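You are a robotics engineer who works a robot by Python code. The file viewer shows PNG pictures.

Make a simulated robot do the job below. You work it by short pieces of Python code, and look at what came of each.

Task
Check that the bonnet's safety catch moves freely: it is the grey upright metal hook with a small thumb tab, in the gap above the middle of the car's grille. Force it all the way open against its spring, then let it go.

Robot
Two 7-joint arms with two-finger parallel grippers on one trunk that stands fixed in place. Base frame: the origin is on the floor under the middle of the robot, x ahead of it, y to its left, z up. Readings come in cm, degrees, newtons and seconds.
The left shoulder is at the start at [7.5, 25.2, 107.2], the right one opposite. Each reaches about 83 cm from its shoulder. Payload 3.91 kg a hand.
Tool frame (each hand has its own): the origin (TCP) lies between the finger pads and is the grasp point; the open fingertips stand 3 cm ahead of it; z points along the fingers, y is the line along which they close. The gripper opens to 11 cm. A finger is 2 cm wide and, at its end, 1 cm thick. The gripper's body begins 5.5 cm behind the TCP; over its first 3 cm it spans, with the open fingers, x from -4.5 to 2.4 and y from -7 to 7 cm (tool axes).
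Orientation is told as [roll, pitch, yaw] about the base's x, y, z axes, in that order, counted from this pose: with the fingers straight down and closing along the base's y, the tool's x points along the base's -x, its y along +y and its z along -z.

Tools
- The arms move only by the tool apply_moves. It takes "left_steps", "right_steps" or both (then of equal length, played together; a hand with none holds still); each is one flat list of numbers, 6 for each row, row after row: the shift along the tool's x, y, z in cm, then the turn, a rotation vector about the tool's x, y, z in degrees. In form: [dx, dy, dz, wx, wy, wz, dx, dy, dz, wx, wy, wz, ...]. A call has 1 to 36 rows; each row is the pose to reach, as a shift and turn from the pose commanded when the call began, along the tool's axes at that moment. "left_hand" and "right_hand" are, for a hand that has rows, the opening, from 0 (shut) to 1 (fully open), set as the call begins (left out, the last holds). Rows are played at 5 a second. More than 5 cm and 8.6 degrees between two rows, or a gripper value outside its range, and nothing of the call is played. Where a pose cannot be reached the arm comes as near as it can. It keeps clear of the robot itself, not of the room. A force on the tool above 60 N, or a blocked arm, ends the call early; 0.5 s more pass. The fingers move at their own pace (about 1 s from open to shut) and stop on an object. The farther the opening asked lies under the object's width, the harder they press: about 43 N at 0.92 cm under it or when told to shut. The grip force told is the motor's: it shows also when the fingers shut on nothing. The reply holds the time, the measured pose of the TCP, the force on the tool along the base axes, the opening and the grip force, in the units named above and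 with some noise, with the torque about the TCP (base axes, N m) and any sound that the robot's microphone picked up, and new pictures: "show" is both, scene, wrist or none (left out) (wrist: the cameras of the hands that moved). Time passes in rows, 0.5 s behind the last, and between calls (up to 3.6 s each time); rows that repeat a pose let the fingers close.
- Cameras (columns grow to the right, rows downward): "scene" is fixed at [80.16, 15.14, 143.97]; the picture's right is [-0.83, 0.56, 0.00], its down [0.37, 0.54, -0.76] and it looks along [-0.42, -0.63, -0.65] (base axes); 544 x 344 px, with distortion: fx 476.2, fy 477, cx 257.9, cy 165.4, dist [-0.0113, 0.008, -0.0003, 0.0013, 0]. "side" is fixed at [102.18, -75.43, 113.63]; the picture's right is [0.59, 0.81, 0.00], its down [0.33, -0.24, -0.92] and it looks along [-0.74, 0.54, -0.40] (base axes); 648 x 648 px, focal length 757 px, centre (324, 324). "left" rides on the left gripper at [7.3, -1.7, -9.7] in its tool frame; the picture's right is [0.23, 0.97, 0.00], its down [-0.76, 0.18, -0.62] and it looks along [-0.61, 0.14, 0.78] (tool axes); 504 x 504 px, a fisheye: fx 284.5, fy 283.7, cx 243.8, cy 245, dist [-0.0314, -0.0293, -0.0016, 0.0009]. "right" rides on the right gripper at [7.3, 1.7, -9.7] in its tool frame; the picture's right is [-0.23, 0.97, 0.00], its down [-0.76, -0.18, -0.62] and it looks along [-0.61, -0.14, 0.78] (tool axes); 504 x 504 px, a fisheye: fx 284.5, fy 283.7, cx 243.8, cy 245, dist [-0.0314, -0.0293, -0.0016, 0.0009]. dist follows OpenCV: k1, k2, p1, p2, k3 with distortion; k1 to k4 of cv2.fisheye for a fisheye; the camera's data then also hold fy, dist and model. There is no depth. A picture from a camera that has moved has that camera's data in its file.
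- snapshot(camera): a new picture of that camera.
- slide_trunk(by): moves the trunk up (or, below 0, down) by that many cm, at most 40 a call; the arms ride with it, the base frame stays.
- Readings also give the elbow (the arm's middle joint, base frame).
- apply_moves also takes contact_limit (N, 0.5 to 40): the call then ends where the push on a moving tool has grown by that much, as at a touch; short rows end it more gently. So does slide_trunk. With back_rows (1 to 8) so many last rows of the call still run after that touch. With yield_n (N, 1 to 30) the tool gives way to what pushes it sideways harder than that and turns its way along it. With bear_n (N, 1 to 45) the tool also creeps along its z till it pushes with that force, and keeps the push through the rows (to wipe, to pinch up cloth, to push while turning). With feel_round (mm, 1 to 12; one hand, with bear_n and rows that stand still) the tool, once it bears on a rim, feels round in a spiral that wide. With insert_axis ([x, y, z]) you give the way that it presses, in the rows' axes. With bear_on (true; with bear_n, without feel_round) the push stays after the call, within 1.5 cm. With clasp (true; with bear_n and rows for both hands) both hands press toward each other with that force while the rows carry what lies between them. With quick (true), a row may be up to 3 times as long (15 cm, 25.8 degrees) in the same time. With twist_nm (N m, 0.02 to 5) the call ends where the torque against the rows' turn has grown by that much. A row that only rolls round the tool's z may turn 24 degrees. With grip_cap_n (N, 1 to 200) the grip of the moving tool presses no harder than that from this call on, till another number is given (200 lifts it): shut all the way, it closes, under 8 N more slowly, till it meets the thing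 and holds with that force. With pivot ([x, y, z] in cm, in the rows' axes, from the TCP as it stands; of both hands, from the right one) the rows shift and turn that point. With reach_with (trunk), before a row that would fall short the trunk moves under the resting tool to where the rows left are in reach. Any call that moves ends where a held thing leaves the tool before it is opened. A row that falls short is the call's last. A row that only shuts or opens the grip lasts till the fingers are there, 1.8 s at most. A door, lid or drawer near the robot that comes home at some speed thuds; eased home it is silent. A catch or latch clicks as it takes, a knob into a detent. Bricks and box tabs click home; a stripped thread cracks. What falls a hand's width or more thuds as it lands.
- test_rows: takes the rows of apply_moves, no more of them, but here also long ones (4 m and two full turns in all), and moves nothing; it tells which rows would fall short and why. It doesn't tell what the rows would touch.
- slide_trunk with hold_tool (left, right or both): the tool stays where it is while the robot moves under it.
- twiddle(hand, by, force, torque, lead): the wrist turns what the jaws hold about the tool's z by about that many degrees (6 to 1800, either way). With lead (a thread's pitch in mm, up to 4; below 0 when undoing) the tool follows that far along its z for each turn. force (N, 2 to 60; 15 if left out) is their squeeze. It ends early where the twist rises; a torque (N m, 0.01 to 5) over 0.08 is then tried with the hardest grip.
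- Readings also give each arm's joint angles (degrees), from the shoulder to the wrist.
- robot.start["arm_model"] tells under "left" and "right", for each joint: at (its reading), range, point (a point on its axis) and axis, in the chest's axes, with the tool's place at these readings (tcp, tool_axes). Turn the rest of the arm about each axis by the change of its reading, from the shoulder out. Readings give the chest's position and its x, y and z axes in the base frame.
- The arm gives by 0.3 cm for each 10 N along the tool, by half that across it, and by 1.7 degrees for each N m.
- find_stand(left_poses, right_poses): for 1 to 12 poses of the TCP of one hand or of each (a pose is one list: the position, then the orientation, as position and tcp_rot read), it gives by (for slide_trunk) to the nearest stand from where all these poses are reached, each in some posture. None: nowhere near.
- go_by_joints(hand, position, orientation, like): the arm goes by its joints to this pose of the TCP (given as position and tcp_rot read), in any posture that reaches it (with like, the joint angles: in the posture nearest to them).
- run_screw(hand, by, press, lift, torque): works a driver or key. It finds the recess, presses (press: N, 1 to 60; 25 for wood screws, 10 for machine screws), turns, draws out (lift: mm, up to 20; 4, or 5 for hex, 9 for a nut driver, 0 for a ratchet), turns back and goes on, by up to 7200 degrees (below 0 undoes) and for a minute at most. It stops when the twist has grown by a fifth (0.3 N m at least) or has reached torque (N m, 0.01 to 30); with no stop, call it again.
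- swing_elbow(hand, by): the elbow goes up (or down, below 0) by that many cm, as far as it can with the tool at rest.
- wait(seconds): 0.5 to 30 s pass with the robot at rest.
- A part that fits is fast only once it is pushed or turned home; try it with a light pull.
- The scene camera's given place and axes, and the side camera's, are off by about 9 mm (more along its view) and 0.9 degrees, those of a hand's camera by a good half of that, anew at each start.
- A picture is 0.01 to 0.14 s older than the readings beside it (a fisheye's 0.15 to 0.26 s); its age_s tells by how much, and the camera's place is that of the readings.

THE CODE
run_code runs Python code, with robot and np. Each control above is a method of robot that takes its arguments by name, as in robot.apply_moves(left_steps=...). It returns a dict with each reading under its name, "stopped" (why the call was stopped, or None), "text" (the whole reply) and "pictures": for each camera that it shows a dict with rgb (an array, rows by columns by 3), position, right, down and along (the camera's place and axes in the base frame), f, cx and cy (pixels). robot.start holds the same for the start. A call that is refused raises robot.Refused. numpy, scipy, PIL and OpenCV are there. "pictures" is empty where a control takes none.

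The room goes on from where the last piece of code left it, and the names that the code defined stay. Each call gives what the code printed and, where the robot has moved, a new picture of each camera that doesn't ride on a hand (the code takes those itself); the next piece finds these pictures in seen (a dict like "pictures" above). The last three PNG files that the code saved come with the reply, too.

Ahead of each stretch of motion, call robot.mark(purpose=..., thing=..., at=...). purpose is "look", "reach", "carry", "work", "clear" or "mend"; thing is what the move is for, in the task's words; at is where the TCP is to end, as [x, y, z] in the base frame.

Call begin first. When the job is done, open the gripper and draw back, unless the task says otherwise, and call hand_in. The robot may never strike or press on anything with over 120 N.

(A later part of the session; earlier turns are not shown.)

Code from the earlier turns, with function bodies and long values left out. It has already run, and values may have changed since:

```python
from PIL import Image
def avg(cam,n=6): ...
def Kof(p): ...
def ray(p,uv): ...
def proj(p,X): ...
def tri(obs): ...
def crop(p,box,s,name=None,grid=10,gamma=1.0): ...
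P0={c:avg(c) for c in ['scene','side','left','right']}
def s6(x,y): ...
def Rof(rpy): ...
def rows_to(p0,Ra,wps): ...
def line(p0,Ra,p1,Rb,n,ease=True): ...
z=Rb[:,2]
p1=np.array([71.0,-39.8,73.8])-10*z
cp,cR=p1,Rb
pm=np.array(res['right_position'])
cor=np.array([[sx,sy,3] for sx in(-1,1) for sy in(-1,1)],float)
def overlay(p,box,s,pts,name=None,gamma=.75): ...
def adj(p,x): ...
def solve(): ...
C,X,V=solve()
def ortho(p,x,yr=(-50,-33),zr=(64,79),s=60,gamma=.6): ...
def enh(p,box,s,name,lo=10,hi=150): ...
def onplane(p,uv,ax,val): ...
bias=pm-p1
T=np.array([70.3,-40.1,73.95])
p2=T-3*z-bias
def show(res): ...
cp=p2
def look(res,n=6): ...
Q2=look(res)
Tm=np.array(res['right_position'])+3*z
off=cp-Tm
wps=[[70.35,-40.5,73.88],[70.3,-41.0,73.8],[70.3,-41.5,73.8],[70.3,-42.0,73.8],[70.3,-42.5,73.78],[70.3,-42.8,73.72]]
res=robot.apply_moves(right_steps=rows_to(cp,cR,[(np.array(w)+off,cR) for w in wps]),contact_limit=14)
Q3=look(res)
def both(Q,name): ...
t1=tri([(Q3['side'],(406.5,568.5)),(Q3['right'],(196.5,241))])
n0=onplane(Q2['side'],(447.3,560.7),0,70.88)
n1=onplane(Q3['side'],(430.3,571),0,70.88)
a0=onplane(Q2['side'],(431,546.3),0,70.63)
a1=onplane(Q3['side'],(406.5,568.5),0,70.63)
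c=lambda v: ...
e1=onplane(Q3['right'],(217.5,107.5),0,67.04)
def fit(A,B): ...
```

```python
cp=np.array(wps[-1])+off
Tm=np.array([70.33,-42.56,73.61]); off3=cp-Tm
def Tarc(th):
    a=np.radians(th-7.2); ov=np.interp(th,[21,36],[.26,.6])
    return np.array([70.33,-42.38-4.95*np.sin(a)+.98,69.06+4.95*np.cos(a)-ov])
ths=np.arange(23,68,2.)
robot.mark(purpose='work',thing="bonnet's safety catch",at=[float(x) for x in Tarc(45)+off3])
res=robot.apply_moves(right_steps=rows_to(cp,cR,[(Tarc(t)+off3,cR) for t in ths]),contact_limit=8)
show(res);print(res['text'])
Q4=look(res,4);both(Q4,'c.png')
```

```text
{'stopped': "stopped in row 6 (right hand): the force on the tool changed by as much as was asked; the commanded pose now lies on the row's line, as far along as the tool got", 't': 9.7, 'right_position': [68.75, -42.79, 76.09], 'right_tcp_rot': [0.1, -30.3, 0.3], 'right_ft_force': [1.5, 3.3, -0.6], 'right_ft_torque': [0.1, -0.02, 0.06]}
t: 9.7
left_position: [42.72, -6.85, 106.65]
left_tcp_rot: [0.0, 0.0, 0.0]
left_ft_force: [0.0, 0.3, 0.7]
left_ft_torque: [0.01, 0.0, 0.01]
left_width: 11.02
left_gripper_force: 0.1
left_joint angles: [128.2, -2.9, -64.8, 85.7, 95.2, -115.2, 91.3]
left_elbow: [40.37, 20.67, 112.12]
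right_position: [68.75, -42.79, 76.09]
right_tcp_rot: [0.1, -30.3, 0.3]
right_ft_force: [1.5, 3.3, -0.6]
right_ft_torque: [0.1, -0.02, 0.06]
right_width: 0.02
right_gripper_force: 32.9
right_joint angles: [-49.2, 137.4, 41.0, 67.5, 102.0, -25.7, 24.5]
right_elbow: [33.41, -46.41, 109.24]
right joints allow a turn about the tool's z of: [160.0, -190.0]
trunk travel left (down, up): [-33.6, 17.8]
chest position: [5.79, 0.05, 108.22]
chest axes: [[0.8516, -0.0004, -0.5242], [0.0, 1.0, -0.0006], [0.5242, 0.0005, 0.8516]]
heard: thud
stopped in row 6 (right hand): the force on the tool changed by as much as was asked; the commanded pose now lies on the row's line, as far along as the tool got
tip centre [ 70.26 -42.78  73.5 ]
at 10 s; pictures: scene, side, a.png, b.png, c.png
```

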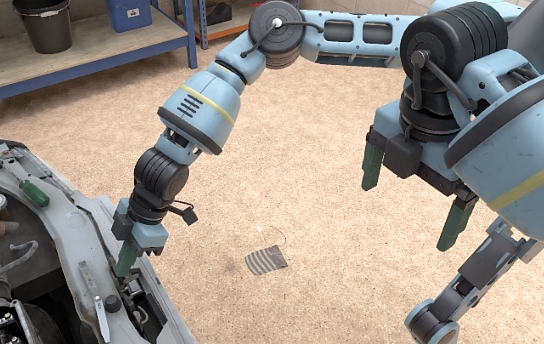

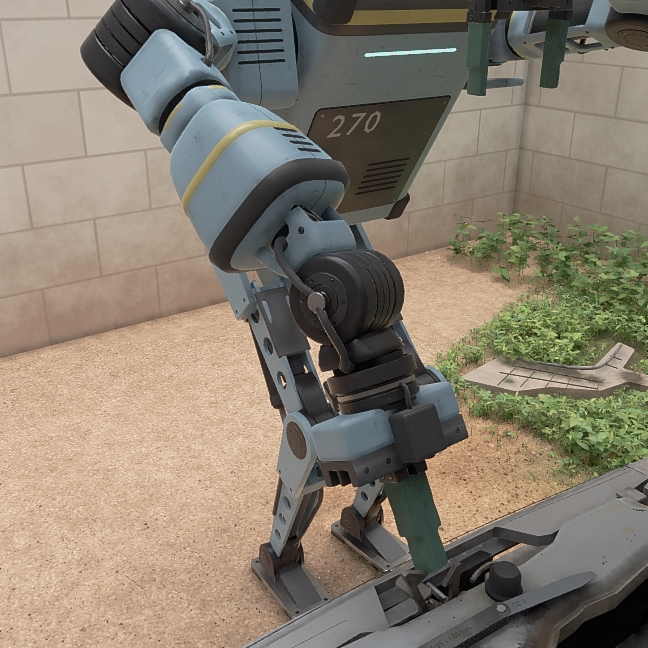

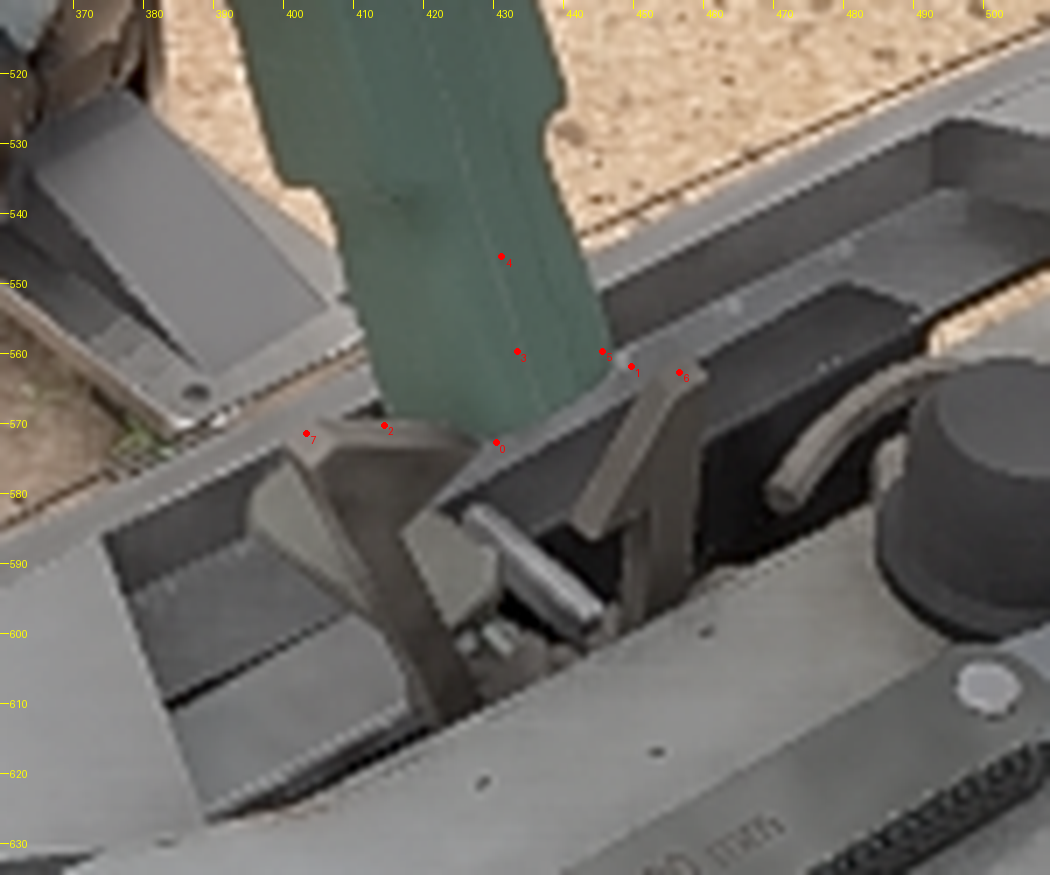

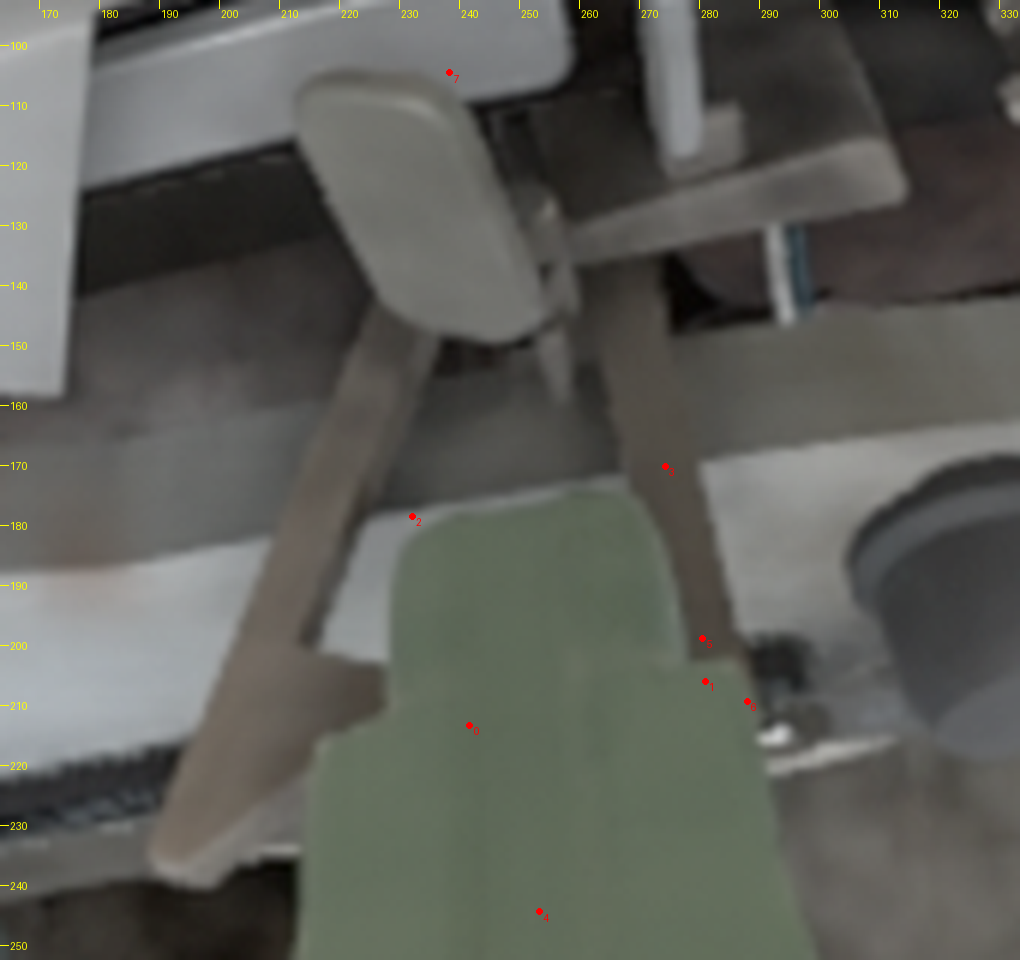

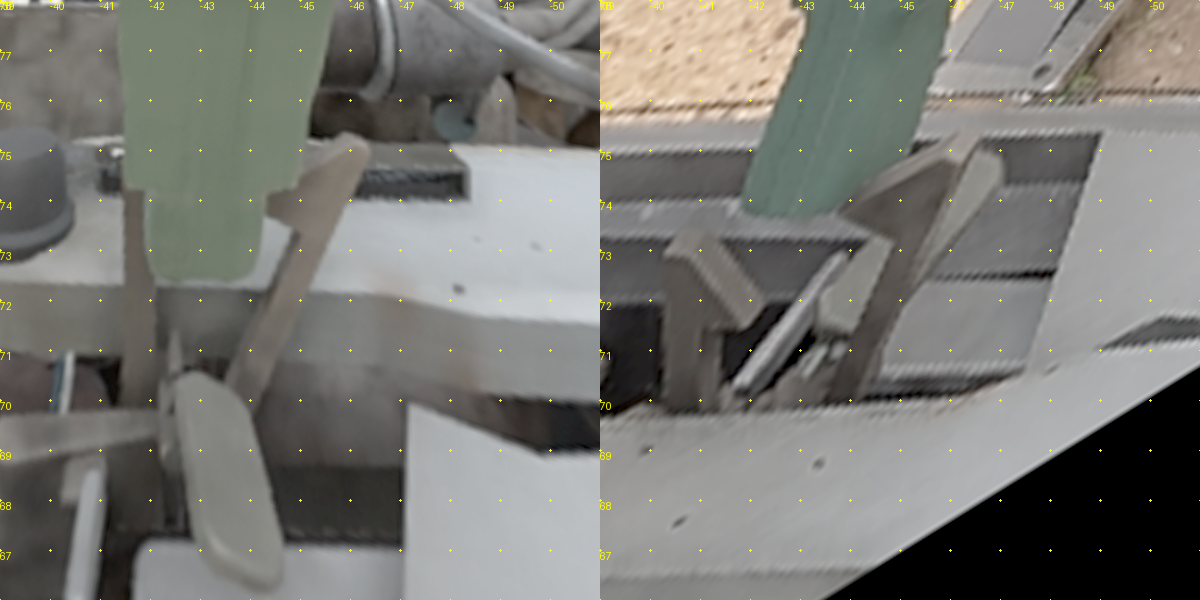

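```python
a4=onplane(Q4['side'],(402.8,573),0,70.63);n4=onplane(Q4['side'],(428.2,573.3),0,70.88)
pv=-42.38+69.06j
ang=lambda a:np.degrees(np.angle((c(a)-pv)/(c(a0)-pv)))
print(ang(a1),ang(a4))
d=np.array([0,-.33,-.08]); here=np.array(res['right_position'])
robot.mark(purpose='work',thing="bonnet's safety catch",at=[float(x) for x in here+d])
res=robot.apply_moves(right_steps=rows_to(np.zeros(3),cR,[(d*s,cR) for s in (.35,.7,1,1,1,1)]),contact_limit=20)
show(res);print(res['text'][-300:])
Q5=look(res,4);both(Q5,'c.png')
```

```text
21.034428406616165 24.564123049006994
{'stopped': None, 't': 11.1, 'right_position': [68.9, -42.86, 76.06], 'right_tcp_rot': [0.4, -30.1, 0.3], 'right_ft_force': [1.3, 7.4, 0.1], 'right_ft_torque': [0.16, 0.0, 0.12]}
.6, 67.2, 102.7, -26.1, 23.3]
right_elbow: [33.19, -46.21, 109.05]
right joints allow a turn about the tool's z of: [160.0, -190.0]
trunk travel left (down, up): [-33.6, 17.8]
chest position: [5.79, 0.05, 108.22]
chest axes: [[0.8516, -0.0003, -0.5243], [0.0, 1.0, -0.0006], [0.5243, 0.0005, 0.8516]]
tip centre [ 70.4  -42.83  73.46]
at 11 s; pictures: scene, side, a.png, b.png, c.png
```

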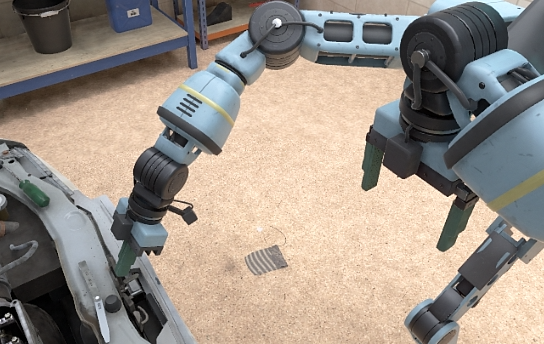

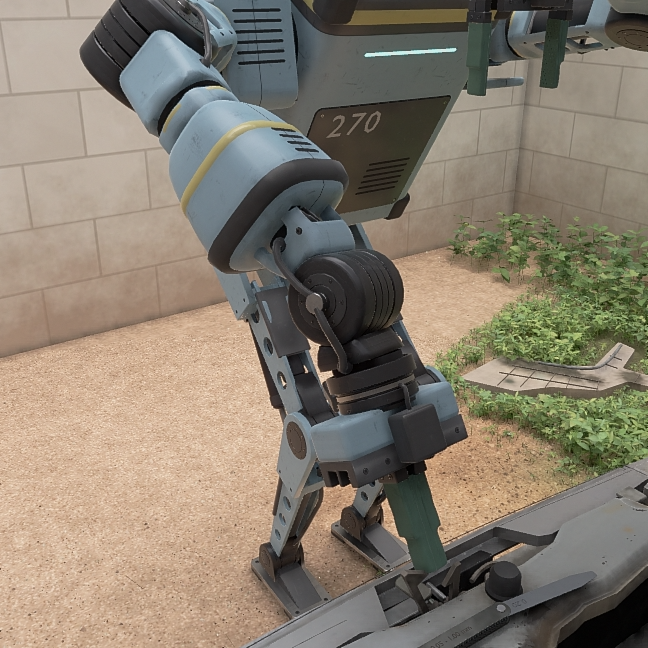

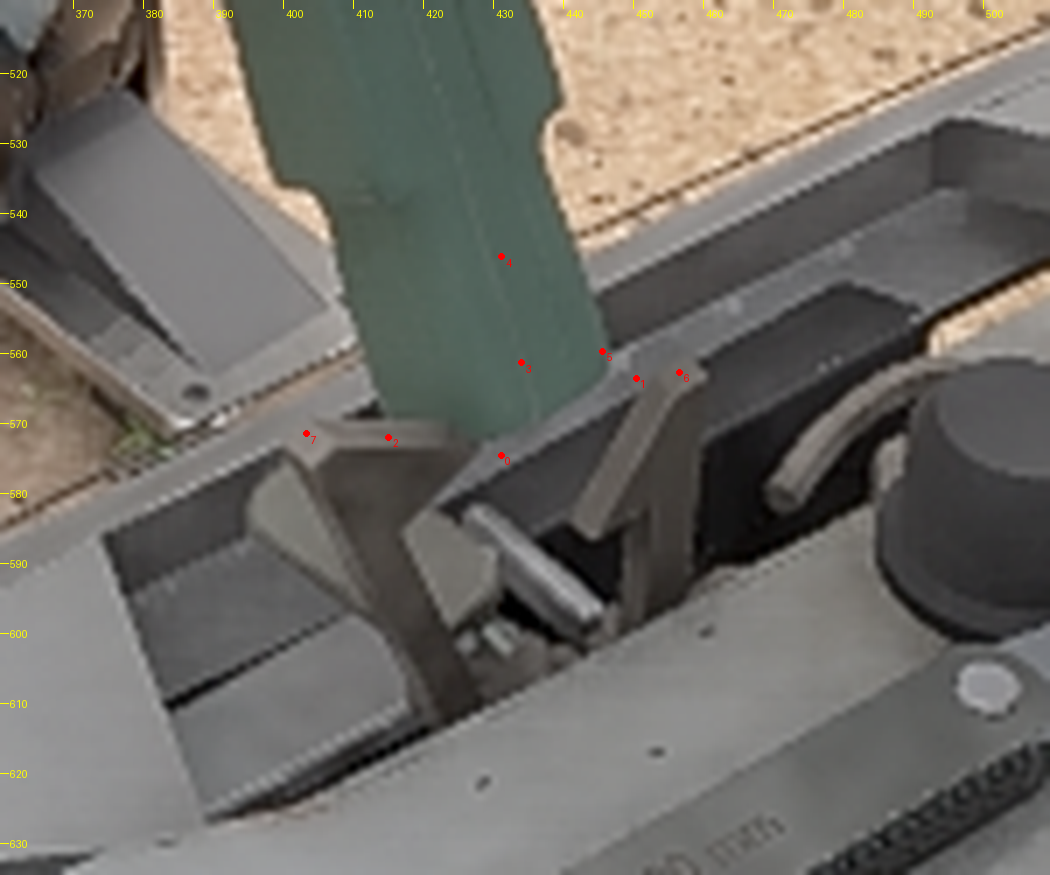

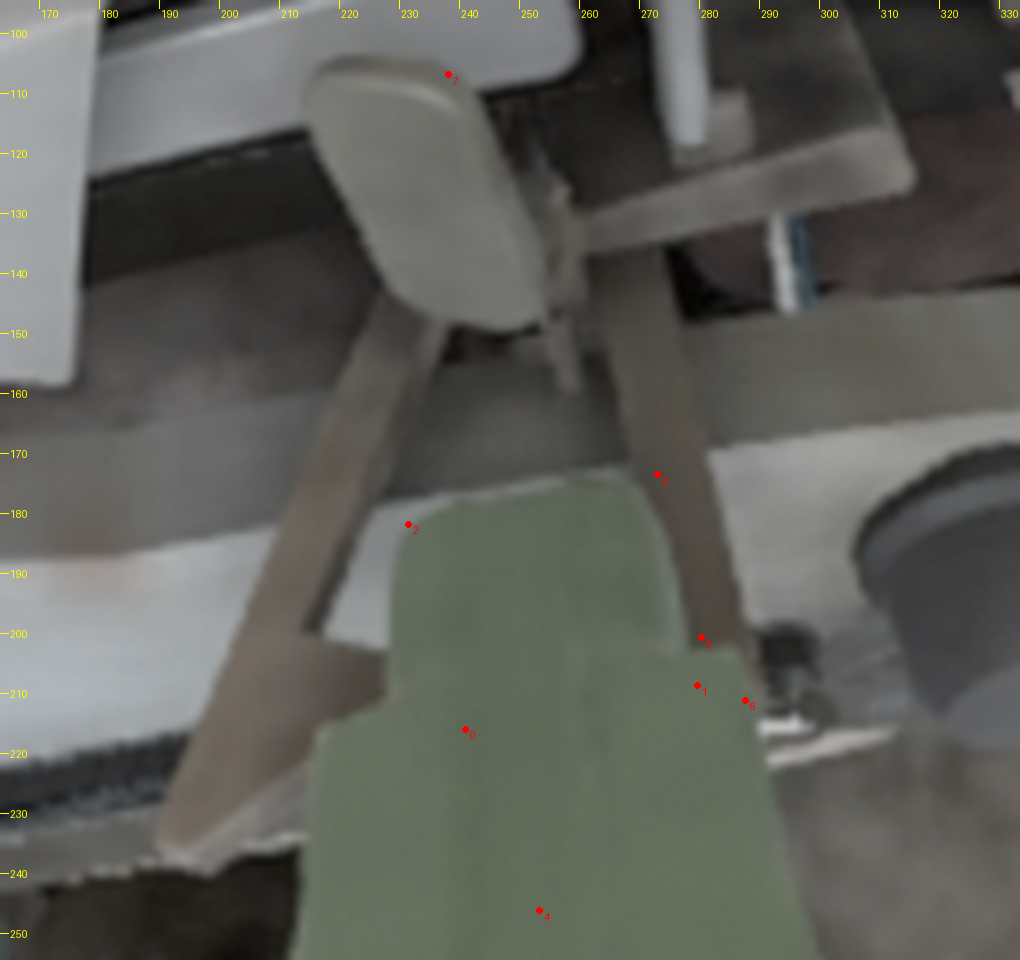

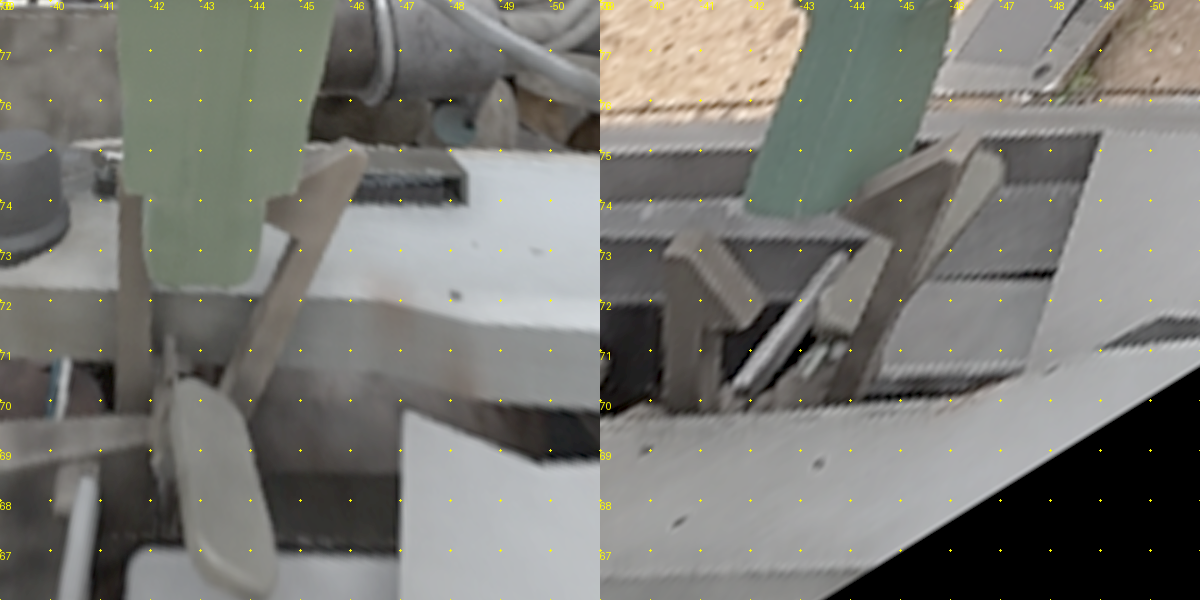

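```python
here=np.array(res['right_position'])
ds=np.array([(0,.4,.15),(-.15,1.1,.6),(-.6,1.9,1.5),(-1.4,2.5,3),(-2.4,2.8,4.8),(-3.3,3,6.3)])
d2=np.array([-8,0,9.])
robot.mark(purpose='clear',thing="bonnet's safety catch",at=[float(x) for x in here+ds[-1]+d2])
res=robot.apply_moves(right_steps=rows_to(np.zeros(3),cR,[(d,cR) for d in ds]))
show(res);print([l_ for l_ in res['text'].splitlines() if 'heard' in l_])
if res['stopped'] is None:
    res=robot.apply_moves(right_steps=rows_to(np.zeros(3),cR,line(np.zeros(3),cR,d2,cR,6)),right_hand=1.0)
    show(res);print(res['right_width'],[l_ for l_ in res['text'].splitlines() if 'heard' in l_])
E={c_:avg(c_) for c_ in ['side','scene']}
a=crop(P0['side'],(380,510,620,648),4,gamma=.75);b=crop(E['side'],(380,510,620,648),4,gamma=.75)
Image.fromarray(np.vstack([np.array(a),np.array(b)])).save('a.png')
a=crop(P0['scene'],(0,130,200,344),3);b=crop(E['scene'],(0,130,200,344),3)
Image.fromarray(np.hstack([np.array(a),np.array(b)])).save('b.png')
```

```text
{'stopped': None, 't': 12.8, 'right_position': [65.36, -40.45, 82.38], 'right_tcp_rot': [-0.2, -30.0, 0.0], 'right_ft_force': [-0.2, -0.3, 0.0], 'right_ft_torque': [-0.02, 0.0, 0.02]}
[]
{'stopped': None, 't': 14.3, 'right_position': [57.08, -40.15, 91.57], 'right_tcp_rot': [0.1, -30.0, 0.0], 'right_ft_force': [-0.6, 0.6, -0.5], 'right_ft_torque': [0.01, -0.01, -0.01]}
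11.01 []
at 14 s; pictures: scene, side, a.png, b.png
```

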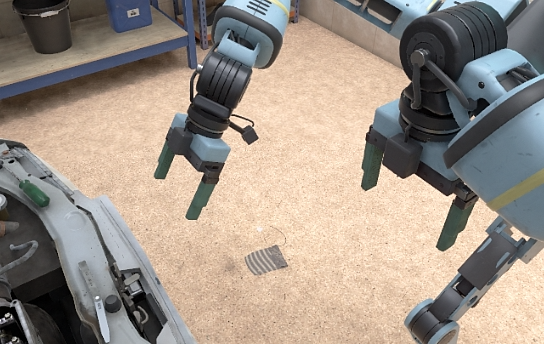

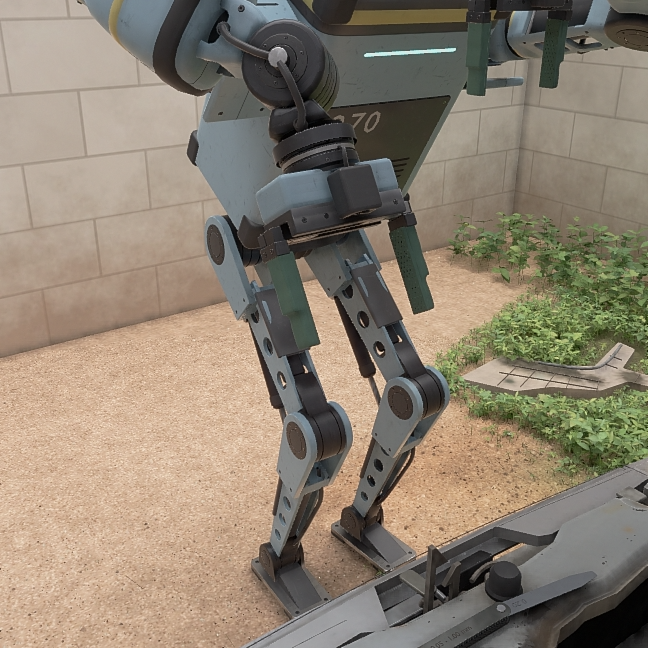

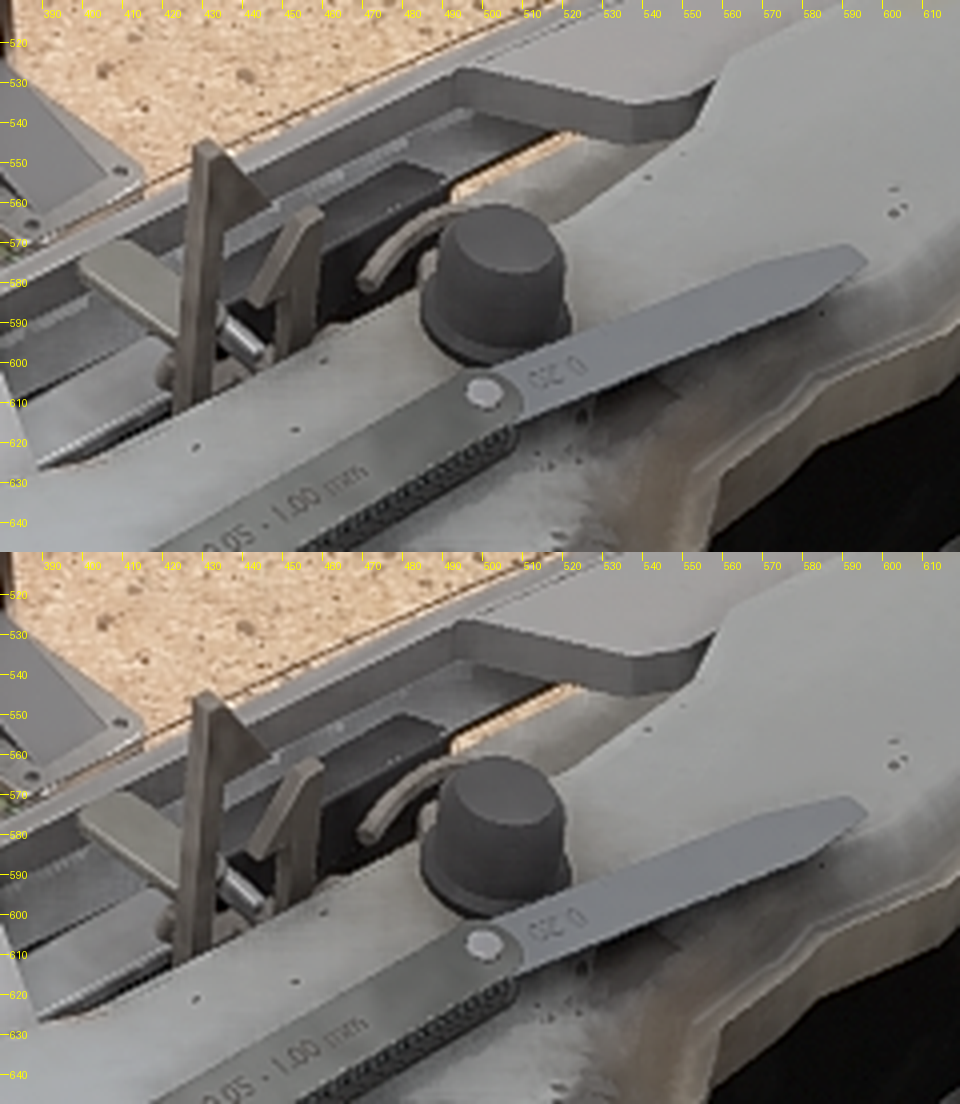

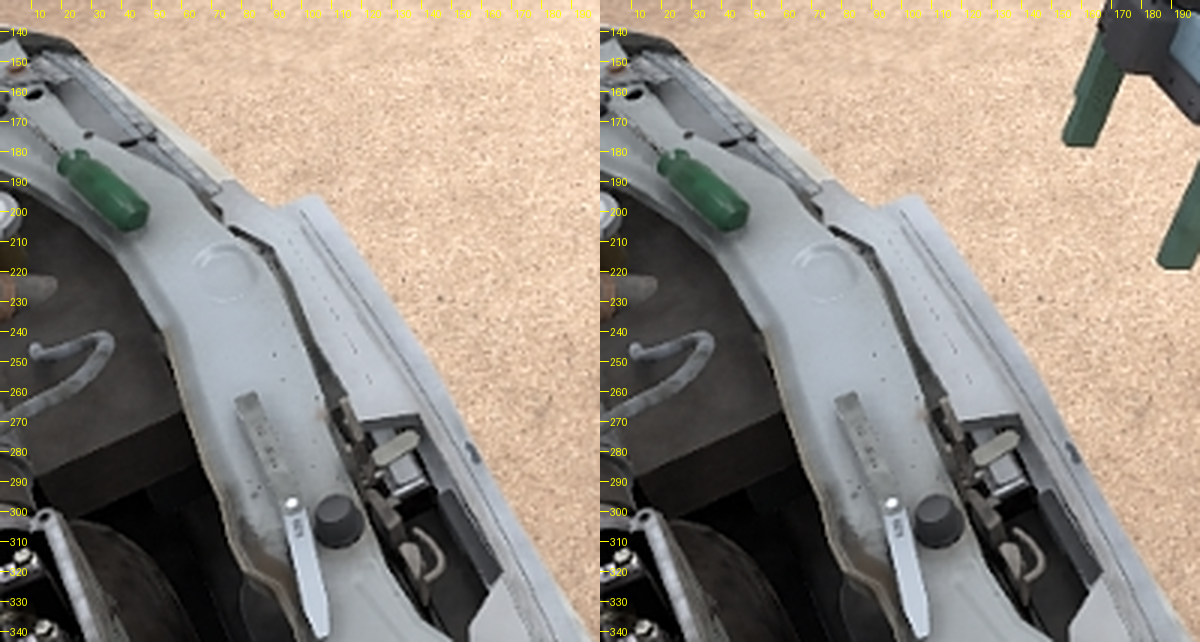

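Request:
hand_in()

```text
Handed in.
```

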